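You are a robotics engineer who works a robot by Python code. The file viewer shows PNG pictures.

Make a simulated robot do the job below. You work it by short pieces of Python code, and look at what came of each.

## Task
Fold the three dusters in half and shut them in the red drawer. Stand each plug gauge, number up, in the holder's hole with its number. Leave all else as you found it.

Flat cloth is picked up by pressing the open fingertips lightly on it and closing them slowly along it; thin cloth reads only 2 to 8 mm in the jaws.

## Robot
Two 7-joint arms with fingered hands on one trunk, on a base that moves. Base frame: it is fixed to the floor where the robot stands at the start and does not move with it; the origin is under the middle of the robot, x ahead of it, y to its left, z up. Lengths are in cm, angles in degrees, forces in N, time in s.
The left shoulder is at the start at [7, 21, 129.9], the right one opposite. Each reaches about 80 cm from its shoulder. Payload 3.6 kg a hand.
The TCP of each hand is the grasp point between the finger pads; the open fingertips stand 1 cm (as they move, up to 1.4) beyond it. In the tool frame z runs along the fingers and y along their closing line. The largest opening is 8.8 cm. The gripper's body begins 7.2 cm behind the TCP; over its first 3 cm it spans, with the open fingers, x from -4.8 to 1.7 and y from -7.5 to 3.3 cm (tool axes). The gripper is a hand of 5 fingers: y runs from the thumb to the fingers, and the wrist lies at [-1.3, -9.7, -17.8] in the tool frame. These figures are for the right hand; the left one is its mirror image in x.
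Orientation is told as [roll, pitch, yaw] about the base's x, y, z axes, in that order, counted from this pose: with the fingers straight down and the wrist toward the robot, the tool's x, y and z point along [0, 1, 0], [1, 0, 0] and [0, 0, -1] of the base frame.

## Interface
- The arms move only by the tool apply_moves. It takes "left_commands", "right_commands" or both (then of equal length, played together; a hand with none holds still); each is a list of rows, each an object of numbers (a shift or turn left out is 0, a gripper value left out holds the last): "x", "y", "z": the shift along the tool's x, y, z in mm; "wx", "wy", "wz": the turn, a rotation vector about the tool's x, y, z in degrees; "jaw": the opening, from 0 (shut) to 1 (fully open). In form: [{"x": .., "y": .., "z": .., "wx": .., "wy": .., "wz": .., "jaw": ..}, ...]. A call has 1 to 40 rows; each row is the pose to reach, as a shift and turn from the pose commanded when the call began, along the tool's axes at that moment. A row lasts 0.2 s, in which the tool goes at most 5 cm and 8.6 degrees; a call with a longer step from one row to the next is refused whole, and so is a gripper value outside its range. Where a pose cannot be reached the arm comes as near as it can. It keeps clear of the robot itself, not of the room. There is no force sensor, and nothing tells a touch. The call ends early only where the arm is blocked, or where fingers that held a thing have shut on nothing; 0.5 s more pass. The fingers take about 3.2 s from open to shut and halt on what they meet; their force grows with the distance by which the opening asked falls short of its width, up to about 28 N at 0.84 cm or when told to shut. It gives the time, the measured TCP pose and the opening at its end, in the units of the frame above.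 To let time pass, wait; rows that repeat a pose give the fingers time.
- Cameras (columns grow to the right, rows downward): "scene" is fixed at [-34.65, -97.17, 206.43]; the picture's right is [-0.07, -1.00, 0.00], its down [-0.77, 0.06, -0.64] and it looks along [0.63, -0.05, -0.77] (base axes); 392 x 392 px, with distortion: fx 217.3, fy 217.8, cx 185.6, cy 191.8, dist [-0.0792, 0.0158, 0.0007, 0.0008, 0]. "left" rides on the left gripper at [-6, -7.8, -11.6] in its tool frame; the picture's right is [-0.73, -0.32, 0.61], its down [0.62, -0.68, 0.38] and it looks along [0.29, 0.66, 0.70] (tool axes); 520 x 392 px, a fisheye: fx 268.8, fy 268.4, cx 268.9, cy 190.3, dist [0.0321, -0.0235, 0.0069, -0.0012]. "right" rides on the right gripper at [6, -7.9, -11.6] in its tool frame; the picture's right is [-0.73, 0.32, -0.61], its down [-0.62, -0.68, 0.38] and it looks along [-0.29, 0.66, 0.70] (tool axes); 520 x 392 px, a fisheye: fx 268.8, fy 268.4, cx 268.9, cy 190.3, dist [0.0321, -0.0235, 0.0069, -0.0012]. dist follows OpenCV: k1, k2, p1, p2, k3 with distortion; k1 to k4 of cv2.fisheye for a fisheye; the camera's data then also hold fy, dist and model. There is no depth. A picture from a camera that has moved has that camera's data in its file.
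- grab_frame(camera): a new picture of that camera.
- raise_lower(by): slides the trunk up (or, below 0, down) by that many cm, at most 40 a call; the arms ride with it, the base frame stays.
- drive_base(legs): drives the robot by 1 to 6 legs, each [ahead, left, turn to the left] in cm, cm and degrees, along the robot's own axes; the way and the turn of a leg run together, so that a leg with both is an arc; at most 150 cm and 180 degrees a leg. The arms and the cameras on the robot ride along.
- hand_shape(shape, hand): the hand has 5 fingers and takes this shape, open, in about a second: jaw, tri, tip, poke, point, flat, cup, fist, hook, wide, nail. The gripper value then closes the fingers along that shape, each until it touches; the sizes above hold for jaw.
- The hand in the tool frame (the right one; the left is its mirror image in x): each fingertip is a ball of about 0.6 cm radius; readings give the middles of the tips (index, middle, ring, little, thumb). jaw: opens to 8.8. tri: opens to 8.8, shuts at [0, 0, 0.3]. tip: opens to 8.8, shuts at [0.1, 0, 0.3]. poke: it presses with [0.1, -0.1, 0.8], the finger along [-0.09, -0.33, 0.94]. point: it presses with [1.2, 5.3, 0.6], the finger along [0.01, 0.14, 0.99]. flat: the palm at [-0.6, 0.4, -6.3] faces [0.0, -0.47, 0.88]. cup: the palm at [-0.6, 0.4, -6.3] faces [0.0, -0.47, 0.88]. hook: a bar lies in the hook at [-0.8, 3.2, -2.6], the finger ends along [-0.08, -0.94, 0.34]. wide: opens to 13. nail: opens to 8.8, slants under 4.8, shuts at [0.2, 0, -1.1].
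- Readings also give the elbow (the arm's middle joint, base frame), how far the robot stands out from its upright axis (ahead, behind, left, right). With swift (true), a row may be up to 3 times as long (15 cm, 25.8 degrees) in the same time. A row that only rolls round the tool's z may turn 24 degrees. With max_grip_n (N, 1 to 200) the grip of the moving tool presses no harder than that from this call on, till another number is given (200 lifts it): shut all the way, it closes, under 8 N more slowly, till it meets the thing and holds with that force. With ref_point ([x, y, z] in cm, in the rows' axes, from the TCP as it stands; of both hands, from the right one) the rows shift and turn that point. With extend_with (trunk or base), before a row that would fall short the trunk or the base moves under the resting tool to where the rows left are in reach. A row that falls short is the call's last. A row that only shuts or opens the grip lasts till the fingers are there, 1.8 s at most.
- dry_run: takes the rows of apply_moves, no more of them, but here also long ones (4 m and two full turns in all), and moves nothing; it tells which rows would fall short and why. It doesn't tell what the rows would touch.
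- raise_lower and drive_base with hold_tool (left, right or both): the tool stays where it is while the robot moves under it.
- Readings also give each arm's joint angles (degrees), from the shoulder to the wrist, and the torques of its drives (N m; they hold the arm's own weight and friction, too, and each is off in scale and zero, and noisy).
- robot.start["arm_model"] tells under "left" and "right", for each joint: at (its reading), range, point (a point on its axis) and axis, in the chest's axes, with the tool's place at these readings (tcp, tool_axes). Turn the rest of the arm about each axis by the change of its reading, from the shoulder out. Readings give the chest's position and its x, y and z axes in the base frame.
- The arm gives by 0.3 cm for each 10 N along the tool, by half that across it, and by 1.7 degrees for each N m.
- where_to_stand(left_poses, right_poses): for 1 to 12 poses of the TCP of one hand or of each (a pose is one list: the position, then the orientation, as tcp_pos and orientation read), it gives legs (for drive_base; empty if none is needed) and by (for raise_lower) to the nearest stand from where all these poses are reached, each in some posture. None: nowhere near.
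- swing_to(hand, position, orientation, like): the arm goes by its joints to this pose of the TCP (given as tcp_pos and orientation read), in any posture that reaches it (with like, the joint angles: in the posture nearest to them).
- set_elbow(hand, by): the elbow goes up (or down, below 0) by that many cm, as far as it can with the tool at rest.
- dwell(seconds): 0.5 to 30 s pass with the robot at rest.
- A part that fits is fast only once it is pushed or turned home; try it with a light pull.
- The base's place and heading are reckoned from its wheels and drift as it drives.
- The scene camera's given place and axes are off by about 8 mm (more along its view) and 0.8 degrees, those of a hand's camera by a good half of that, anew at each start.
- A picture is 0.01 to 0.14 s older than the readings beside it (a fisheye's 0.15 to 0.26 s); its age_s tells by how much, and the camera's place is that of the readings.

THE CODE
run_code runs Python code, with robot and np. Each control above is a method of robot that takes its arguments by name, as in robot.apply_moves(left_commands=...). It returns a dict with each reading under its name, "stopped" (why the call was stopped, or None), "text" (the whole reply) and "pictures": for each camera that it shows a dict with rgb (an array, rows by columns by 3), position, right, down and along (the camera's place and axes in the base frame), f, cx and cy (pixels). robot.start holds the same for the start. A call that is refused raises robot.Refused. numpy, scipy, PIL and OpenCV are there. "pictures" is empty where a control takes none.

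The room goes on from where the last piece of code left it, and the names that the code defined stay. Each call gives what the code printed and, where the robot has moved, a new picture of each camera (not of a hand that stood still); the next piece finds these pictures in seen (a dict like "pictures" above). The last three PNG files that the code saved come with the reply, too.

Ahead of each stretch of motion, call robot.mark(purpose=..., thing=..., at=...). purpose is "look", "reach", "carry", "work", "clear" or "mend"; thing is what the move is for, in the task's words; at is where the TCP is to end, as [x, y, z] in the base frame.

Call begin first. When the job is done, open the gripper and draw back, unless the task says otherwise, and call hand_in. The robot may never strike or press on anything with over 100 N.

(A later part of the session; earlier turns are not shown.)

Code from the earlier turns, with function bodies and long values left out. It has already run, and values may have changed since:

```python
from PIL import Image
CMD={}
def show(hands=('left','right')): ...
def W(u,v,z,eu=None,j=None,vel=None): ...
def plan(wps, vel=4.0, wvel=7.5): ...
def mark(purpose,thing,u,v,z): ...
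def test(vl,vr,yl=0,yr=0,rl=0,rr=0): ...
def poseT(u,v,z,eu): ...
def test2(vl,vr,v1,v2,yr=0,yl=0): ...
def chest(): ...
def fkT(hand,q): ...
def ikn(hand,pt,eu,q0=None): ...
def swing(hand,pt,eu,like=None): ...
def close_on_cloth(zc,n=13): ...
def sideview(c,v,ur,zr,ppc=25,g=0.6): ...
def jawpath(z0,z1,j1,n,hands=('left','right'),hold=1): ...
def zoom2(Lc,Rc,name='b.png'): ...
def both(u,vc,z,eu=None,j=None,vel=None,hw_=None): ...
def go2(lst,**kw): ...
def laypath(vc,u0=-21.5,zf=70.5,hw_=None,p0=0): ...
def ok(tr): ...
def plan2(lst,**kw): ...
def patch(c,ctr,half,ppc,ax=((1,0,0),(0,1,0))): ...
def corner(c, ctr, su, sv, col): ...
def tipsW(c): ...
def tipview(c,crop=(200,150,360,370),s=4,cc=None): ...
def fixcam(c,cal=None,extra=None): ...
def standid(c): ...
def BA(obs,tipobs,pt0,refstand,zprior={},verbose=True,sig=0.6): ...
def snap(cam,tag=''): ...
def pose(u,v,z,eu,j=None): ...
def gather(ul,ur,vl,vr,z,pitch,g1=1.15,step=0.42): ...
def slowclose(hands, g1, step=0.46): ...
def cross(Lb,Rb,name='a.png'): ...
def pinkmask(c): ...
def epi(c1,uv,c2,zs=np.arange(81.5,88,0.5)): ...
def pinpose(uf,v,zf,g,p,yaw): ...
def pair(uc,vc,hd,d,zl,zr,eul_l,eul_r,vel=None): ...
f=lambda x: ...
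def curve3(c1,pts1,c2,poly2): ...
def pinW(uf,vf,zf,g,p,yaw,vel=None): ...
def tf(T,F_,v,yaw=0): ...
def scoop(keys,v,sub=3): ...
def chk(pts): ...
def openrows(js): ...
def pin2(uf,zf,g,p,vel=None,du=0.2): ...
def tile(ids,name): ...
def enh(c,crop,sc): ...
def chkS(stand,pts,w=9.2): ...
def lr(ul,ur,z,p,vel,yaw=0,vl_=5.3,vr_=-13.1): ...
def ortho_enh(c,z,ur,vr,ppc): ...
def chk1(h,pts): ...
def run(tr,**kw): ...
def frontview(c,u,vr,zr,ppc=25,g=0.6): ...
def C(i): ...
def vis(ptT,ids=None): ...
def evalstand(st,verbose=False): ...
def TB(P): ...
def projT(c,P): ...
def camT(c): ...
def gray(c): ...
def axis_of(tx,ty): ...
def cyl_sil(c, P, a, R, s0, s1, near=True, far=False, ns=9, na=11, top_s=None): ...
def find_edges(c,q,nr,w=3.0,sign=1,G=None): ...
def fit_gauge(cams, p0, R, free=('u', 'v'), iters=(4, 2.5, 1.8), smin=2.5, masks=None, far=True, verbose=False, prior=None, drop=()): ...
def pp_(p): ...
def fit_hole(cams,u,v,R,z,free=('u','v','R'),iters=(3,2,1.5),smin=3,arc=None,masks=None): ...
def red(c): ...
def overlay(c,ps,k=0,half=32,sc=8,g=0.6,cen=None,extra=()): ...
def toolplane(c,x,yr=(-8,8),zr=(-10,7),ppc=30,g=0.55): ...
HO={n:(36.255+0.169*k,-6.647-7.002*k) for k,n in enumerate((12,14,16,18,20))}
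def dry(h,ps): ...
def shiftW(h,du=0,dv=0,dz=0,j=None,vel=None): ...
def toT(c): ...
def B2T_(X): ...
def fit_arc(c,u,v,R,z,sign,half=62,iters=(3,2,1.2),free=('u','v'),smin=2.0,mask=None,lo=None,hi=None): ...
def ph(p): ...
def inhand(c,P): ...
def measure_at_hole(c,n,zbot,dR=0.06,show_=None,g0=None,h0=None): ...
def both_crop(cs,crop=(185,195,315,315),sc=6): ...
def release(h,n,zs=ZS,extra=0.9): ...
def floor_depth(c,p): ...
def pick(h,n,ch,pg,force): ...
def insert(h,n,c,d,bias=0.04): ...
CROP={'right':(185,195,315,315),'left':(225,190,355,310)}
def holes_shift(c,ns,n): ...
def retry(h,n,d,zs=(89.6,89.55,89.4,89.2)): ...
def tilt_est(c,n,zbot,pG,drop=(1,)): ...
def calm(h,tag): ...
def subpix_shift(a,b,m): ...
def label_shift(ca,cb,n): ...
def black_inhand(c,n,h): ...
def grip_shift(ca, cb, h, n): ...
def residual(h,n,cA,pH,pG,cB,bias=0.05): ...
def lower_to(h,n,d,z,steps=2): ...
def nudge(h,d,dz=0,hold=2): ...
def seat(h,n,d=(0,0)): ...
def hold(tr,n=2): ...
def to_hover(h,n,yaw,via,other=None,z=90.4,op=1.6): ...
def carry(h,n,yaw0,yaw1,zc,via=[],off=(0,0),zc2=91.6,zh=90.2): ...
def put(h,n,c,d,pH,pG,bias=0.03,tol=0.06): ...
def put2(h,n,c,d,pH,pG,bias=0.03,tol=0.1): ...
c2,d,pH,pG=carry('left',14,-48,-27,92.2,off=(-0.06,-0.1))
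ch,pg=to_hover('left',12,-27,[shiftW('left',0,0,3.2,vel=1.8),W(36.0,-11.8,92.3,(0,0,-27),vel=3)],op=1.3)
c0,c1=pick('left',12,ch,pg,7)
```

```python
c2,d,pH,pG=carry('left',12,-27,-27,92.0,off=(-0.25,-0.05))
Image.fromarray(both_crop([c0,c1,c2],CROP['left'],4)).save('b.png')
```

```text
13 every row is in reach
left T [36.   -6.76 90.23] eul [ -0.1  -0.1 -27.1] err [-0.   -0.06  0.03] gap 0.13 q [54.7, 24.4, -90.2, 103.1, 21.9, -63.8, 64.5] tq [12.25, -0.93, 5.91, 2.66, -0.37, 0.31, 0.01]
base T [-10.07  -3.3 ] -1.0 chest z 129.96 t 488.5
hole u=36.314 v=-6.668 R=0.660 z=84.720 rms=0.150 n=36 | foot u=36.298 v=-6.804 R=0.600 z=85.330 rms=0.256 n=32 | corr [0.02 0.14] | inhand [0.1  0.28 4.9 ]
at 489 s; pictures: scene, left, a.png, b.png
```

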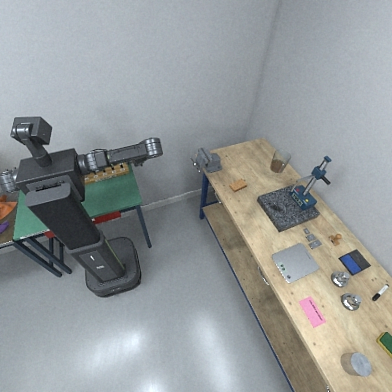

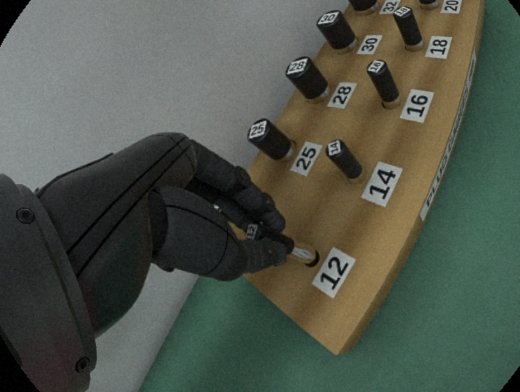

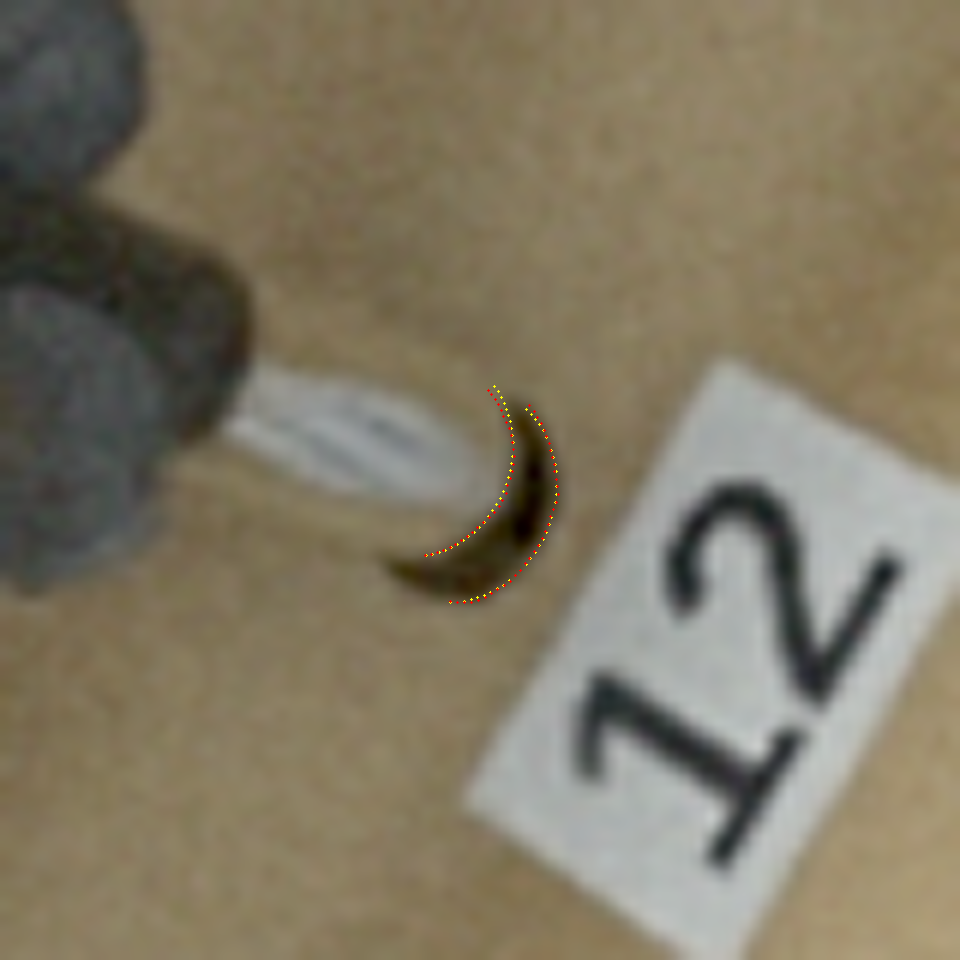

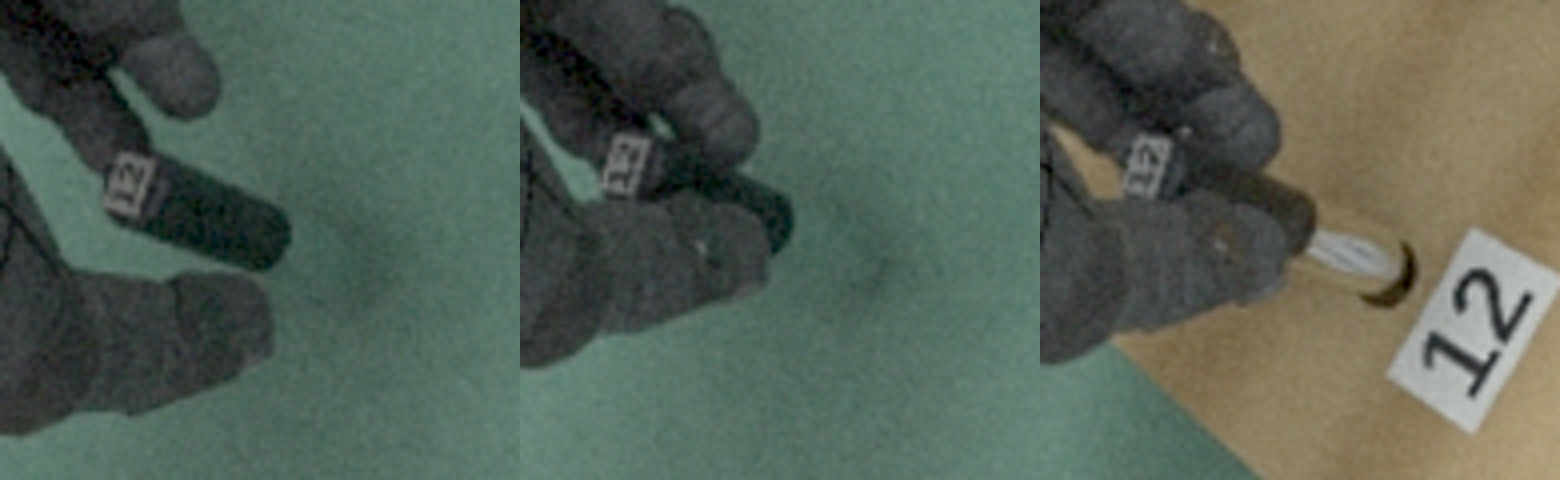

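```python
ca,cb=put2('left',12,c2,d*0.85,pH,pG)
```

```text
3 every row is in reach
label [0.02 0.04] 0.988 grip shift [ 0. -0.] 0.987 foot z 0.32 residual [0.1  0.02]
hole u=36.298 v=-6.625 R=0.660 z=84.720 rms=0.143 n=36 | foot u=36.295 v=-6.629 R=0.600 z=85.040 rms=0.226 n=32 | corr [0. 0.] | inhand [0.12 0.3  4.9 ]
mean [0.07 0.01]
3 every row is in reach
z err 0.02 0.02 [12.25, -1.18, 5.8, 2.41, -0.38, 0.32, -0.01] [36.1  -6.55 89.28]
4 every row is in reach
left T [36.04 -6.58 87.62] eul [ -0.1  -0.1 -27.1] err [-0.06 -0.02  0.16] gap 0.16 q [52.1, 23.7, -90.8, 99.2, 19.3, -60.4, 64.5] tq [11.07, -0.85, 4.92, 1.94, -0.06, 0.2, -0.07]
base T [-10.07  -3.3 ] -1.0 chest z 129.97 t 491.4
at 491 s; pictures: scene, left, a.png, b.png
```

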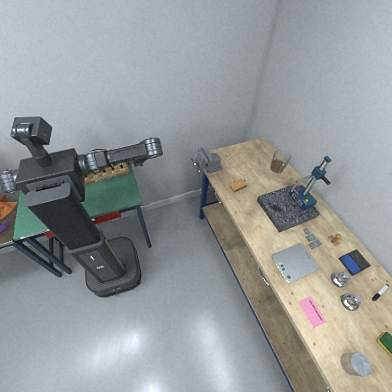

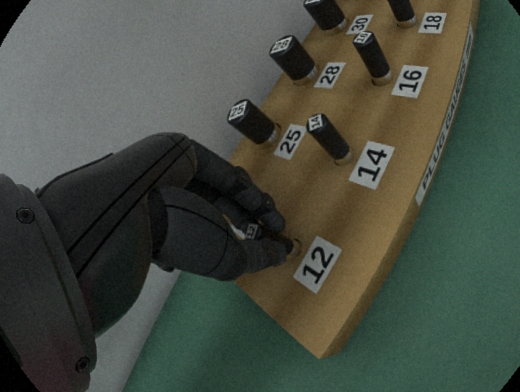

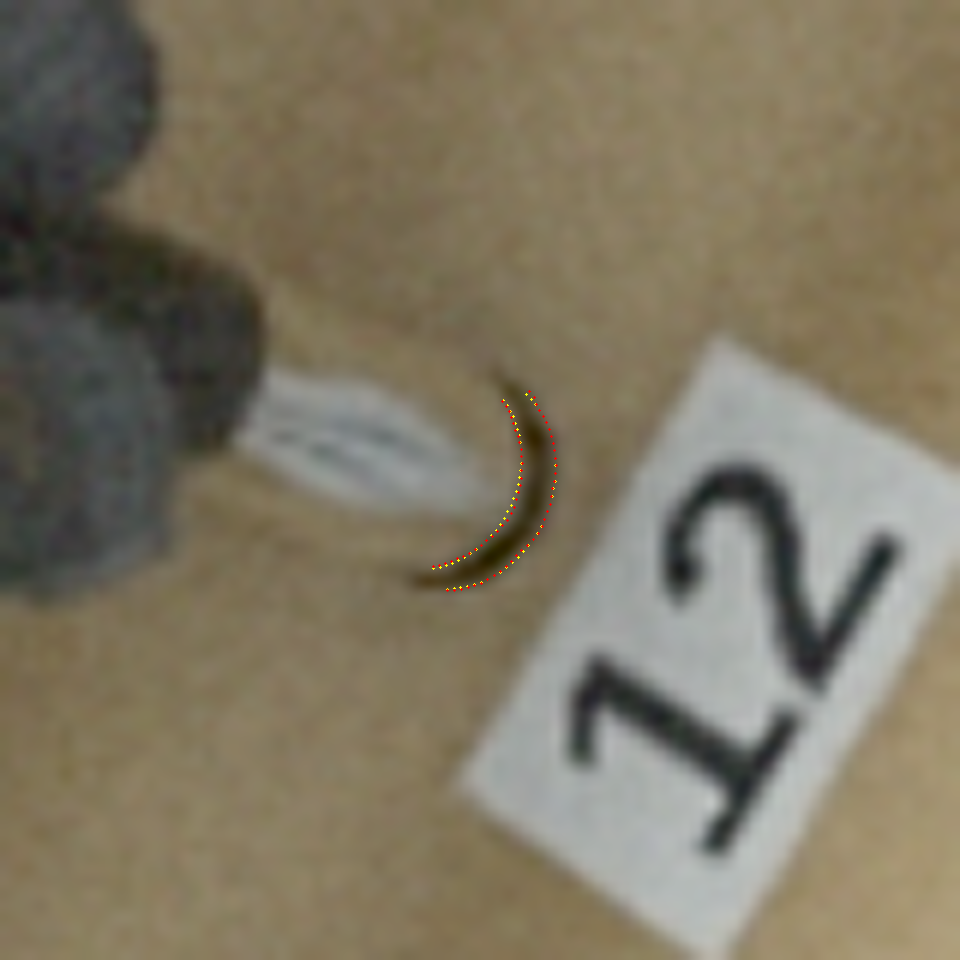

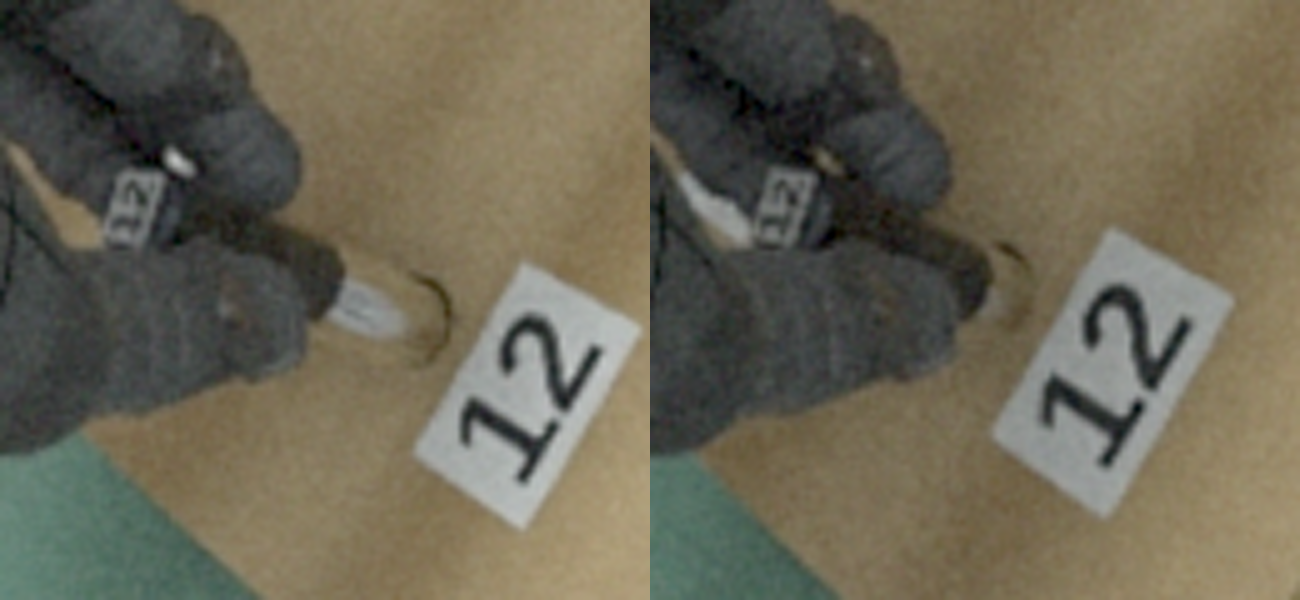

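```python
mark('clear','plug gauge 12',25,-1,98); release('left',12,zs=87.58,extra=0.9)
tr=plan({'left':[shiftW('left',0,0,3.2,vel=1.8),W(35.2,-6.2,93.0,(0,0,-27),vel=3),W(30,-3.5,96.5,(0,0,-30),0.6),W(25,-1,98,(0,0,-32),1.0)]})
n=len(tr['left']); print(n, tr['left'][-1][2])
pR,RR=CMD['right']
tr['right']=[(pR,RR,min(1.0,0.33+0.67*(i+1)/n)) for i in range(n)]
run(hold(tr,2)); show(['left','right'])
cl=snap('left','final'); cr=snap('right','final')
Image.fromarray(cl['rgb']).resize((1560,1176),Image.BICUBIC).save('a.png')
Image.fromarray(cr['rgb']).resize((1560,1176),Image.BICUBIC).save('b.png')
```

```text
14 1.0
16 every row is in reach
left T [24.92 -1.06 98.04] eul [  0.2   0.  -31.9] err [-0.08 -0.06  0.04] gap 8.67 q [55.6, 39.6, -90.9, 137.2, 21.0, -78.9, 67.9] tq [9.46, 1.21, 4.86, 2.39, -0.37, 0.26, -0.06]
right T [ 23.92 -50.08  97.  ] eul [  0.1 -13.  -19.9] err [-0.08 -0.08 -0.  ] gap 8.58 q [41.4, 105.0, -92.1, 127.8, -14.7, -38.3, 115.8] tq [1.66, 9.23, 4.0, 0.98, -0.35, -0.23, 0.03]
base T [-10.07  -3.3 ] -1.0 chest z 130.04 t 497.3
at 497 s; pictures: scene, right, left, a.png, b.png
```

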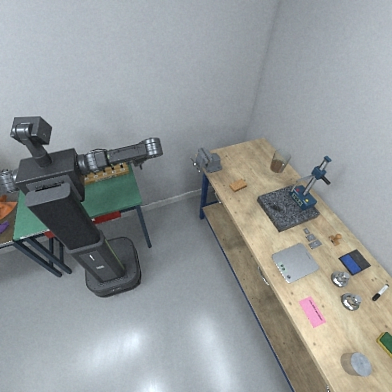

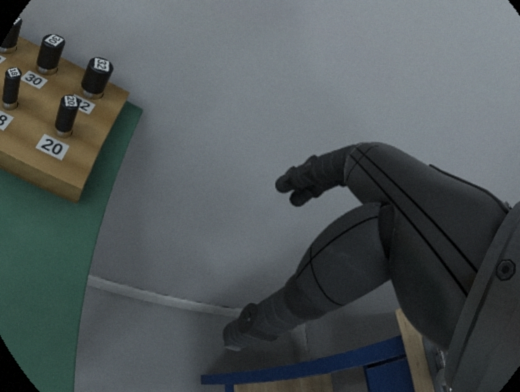

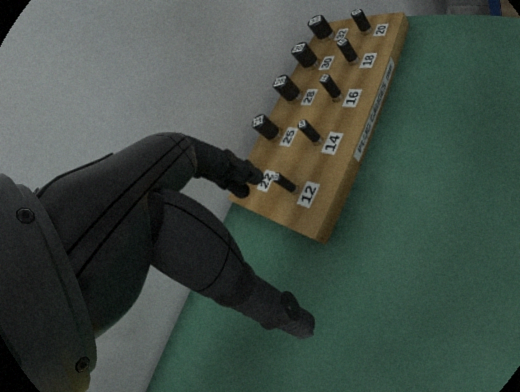

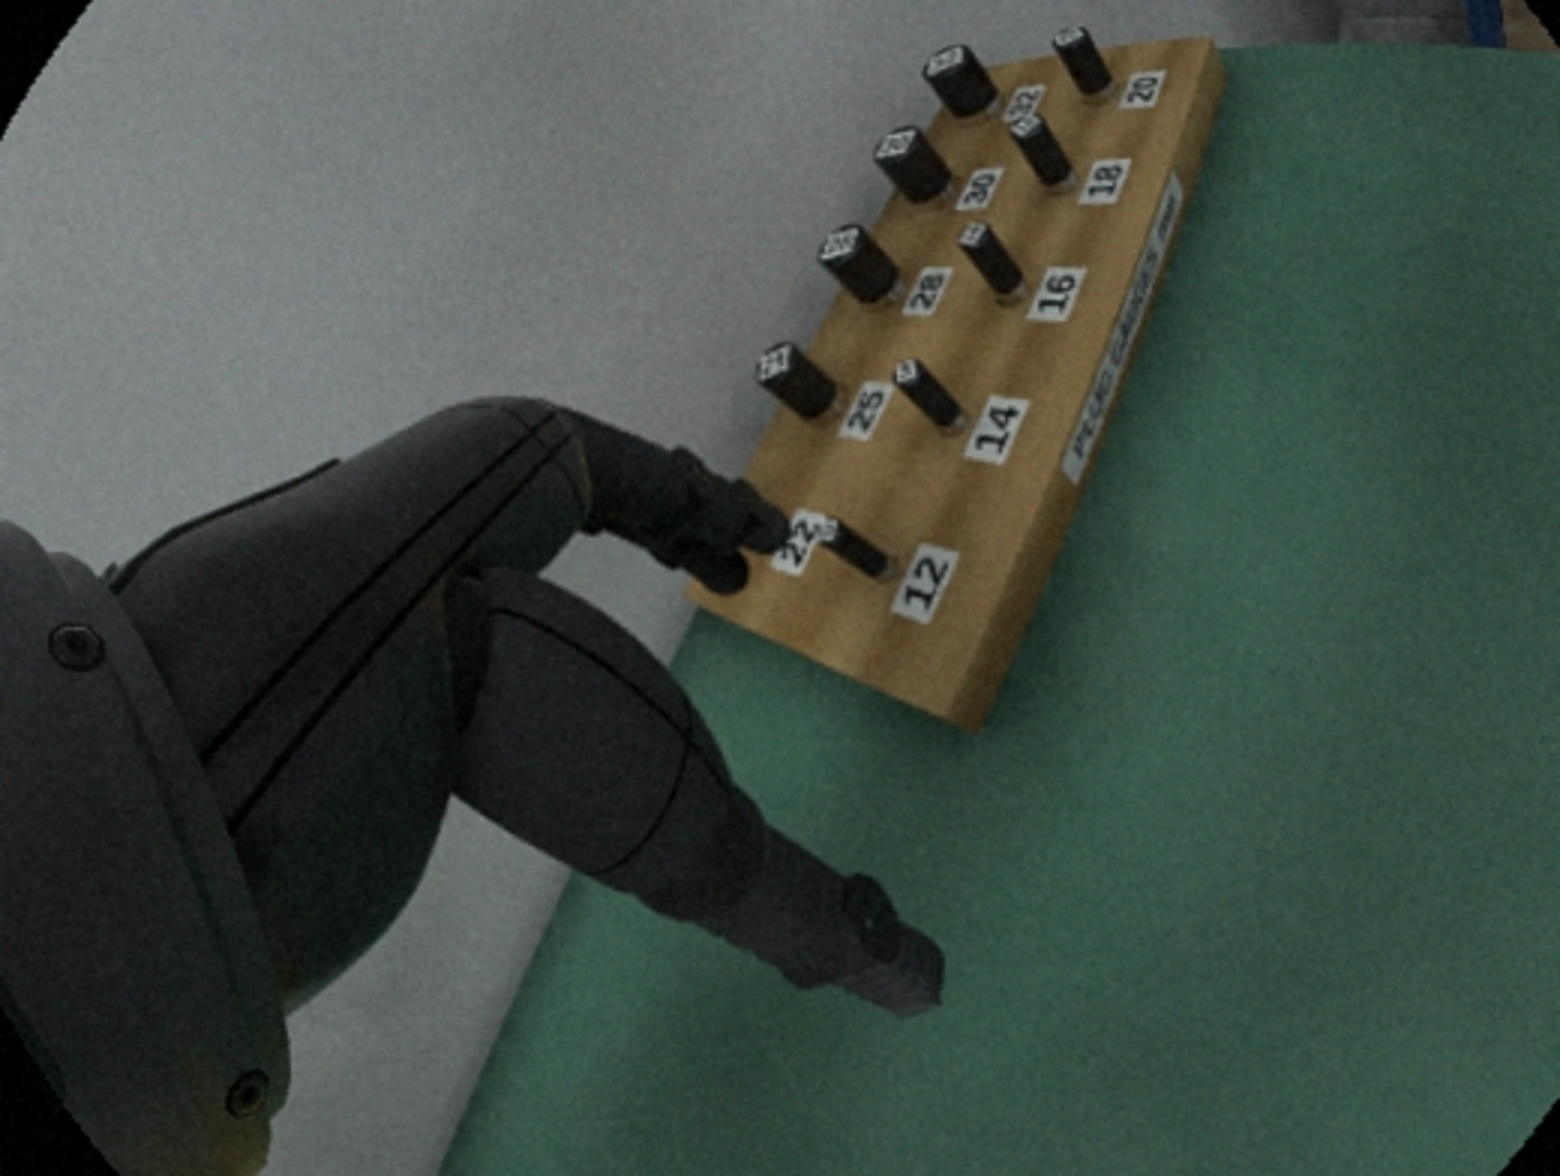

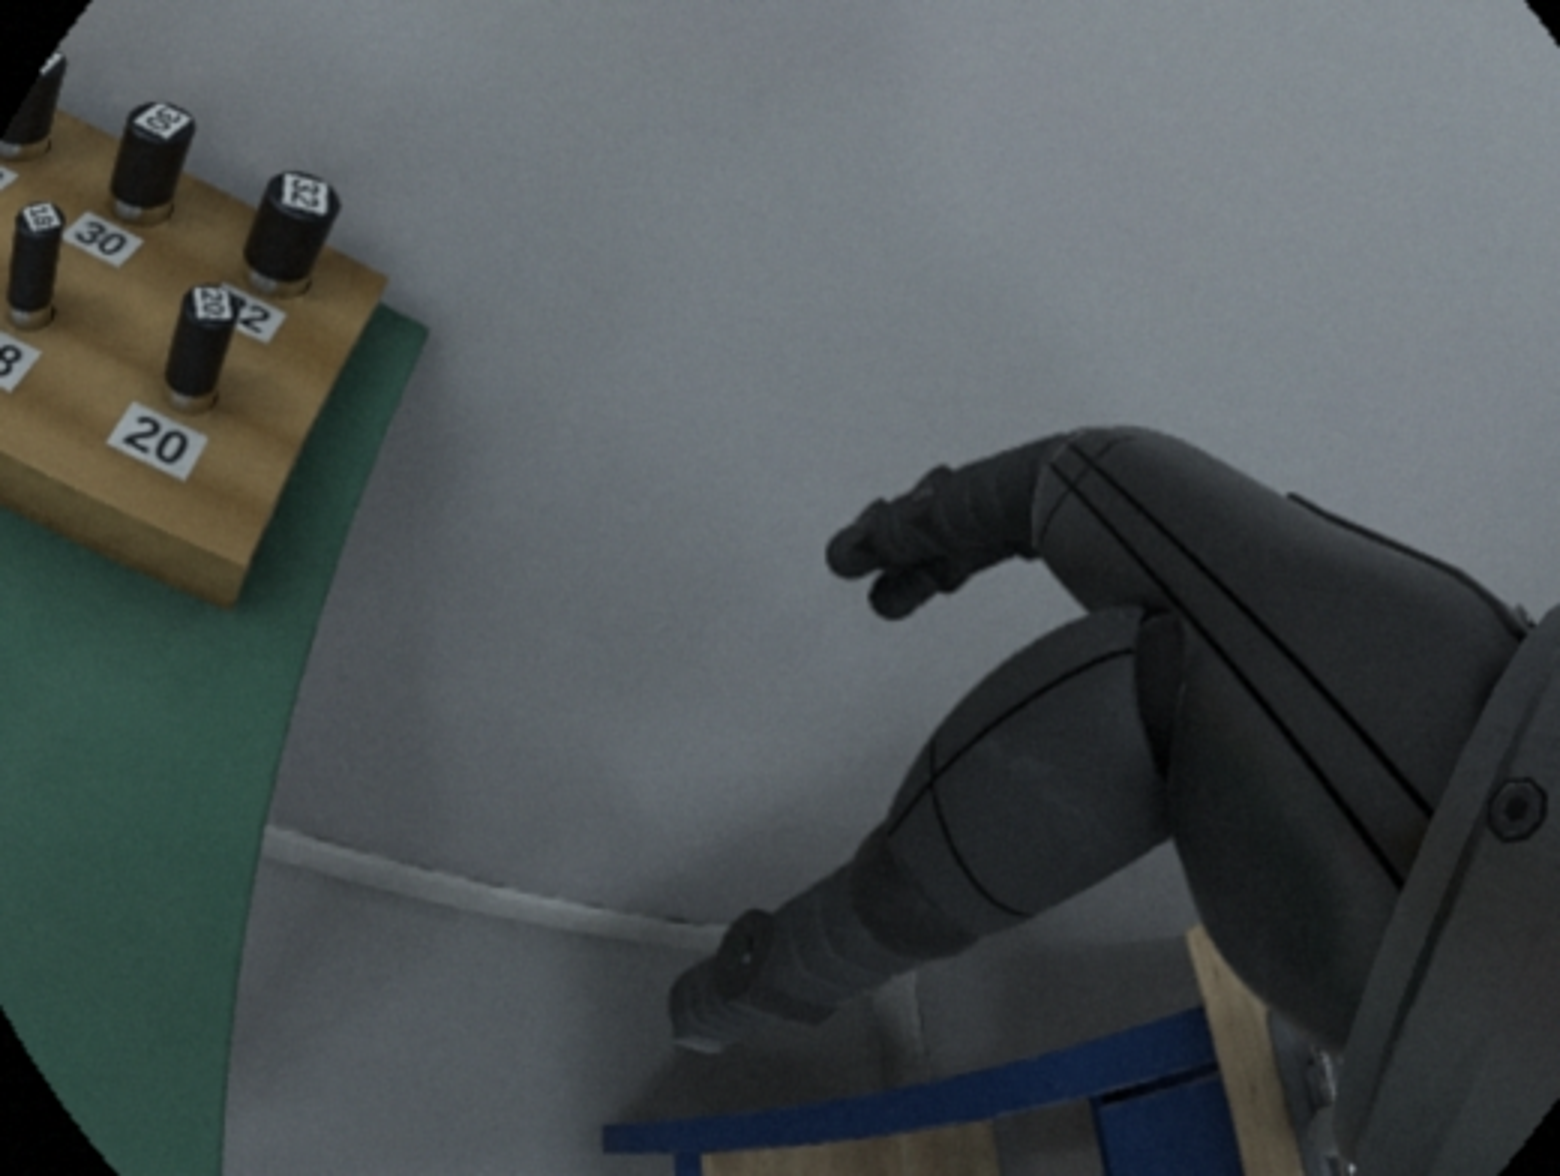

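```python
s1=np.mean([robot.grab_frame(camera='scene')['pictures']['scene']['rgb'].astype(float) for _ in range(4)],0).astype(np.uint8)
s0=robot.start['pictures']['scene']['rgb']
a=np.hstack([s0,s1]); Image.fromarray(a).resize((1568,784),Image.BICUBIC).save('a.png')
box=(0,130,170,300)
b=np.hstack([np.array(Image.fromarray(s).crop(box).resize((850,850),Image.BICUBIC)) for s in (s0,s1)]); Image.fromarray(b).save('b.png')
```

```text
at 497 s; pictures: a.png, b.png
```

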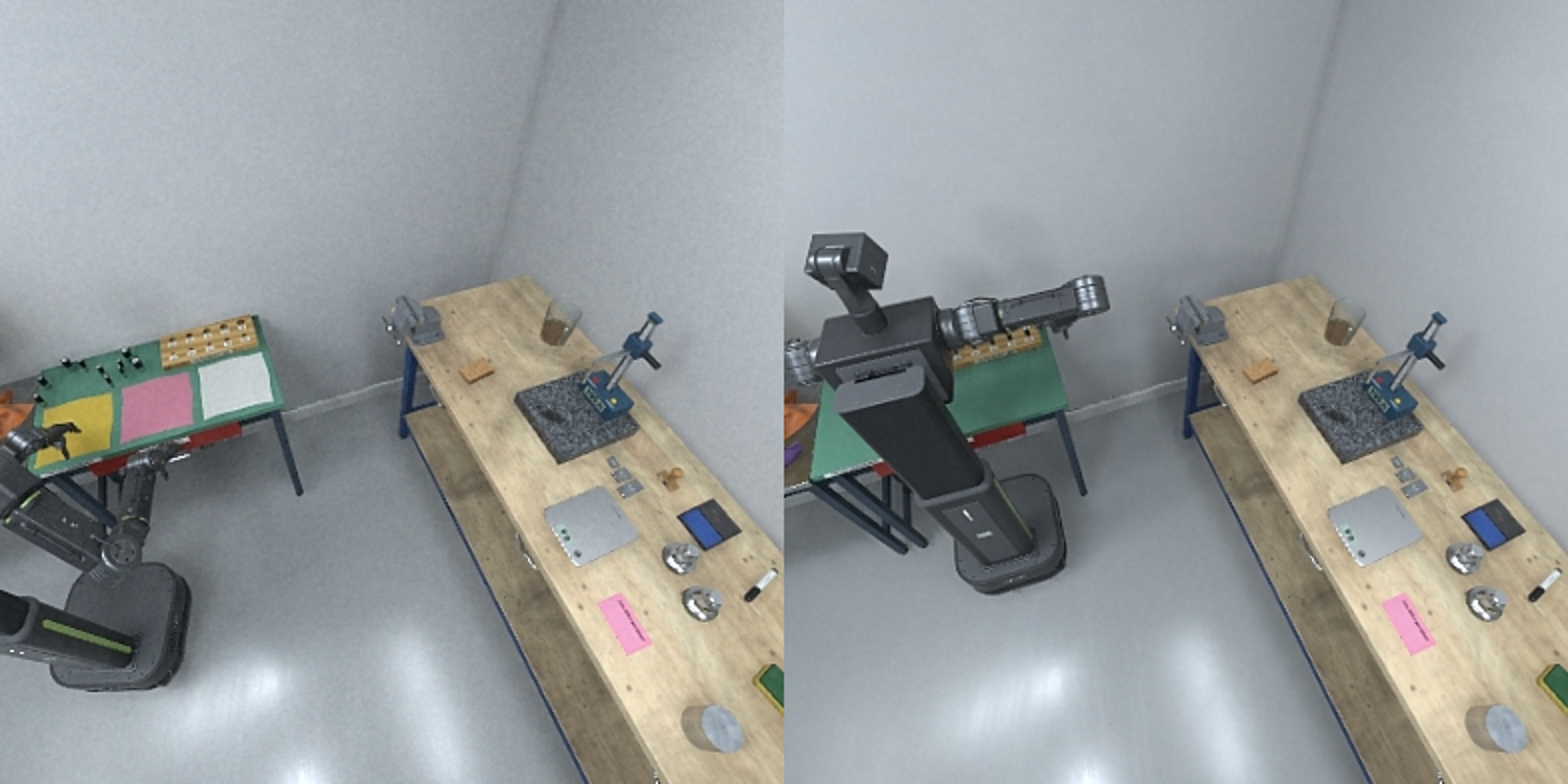

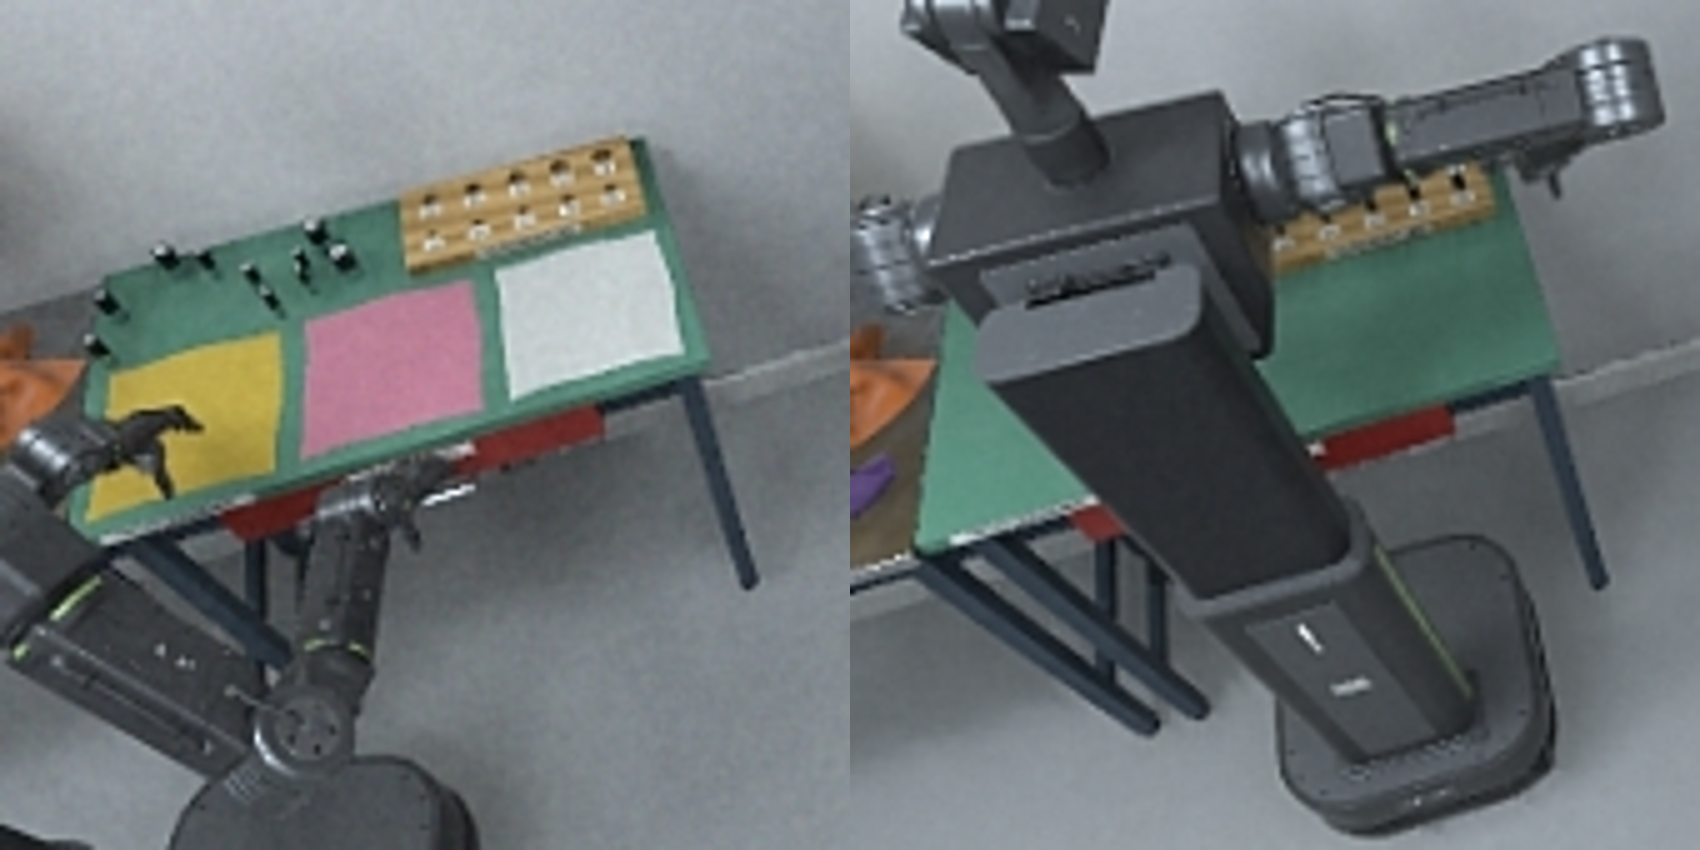

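Request:
hand_in()

```text
Handed in.
```

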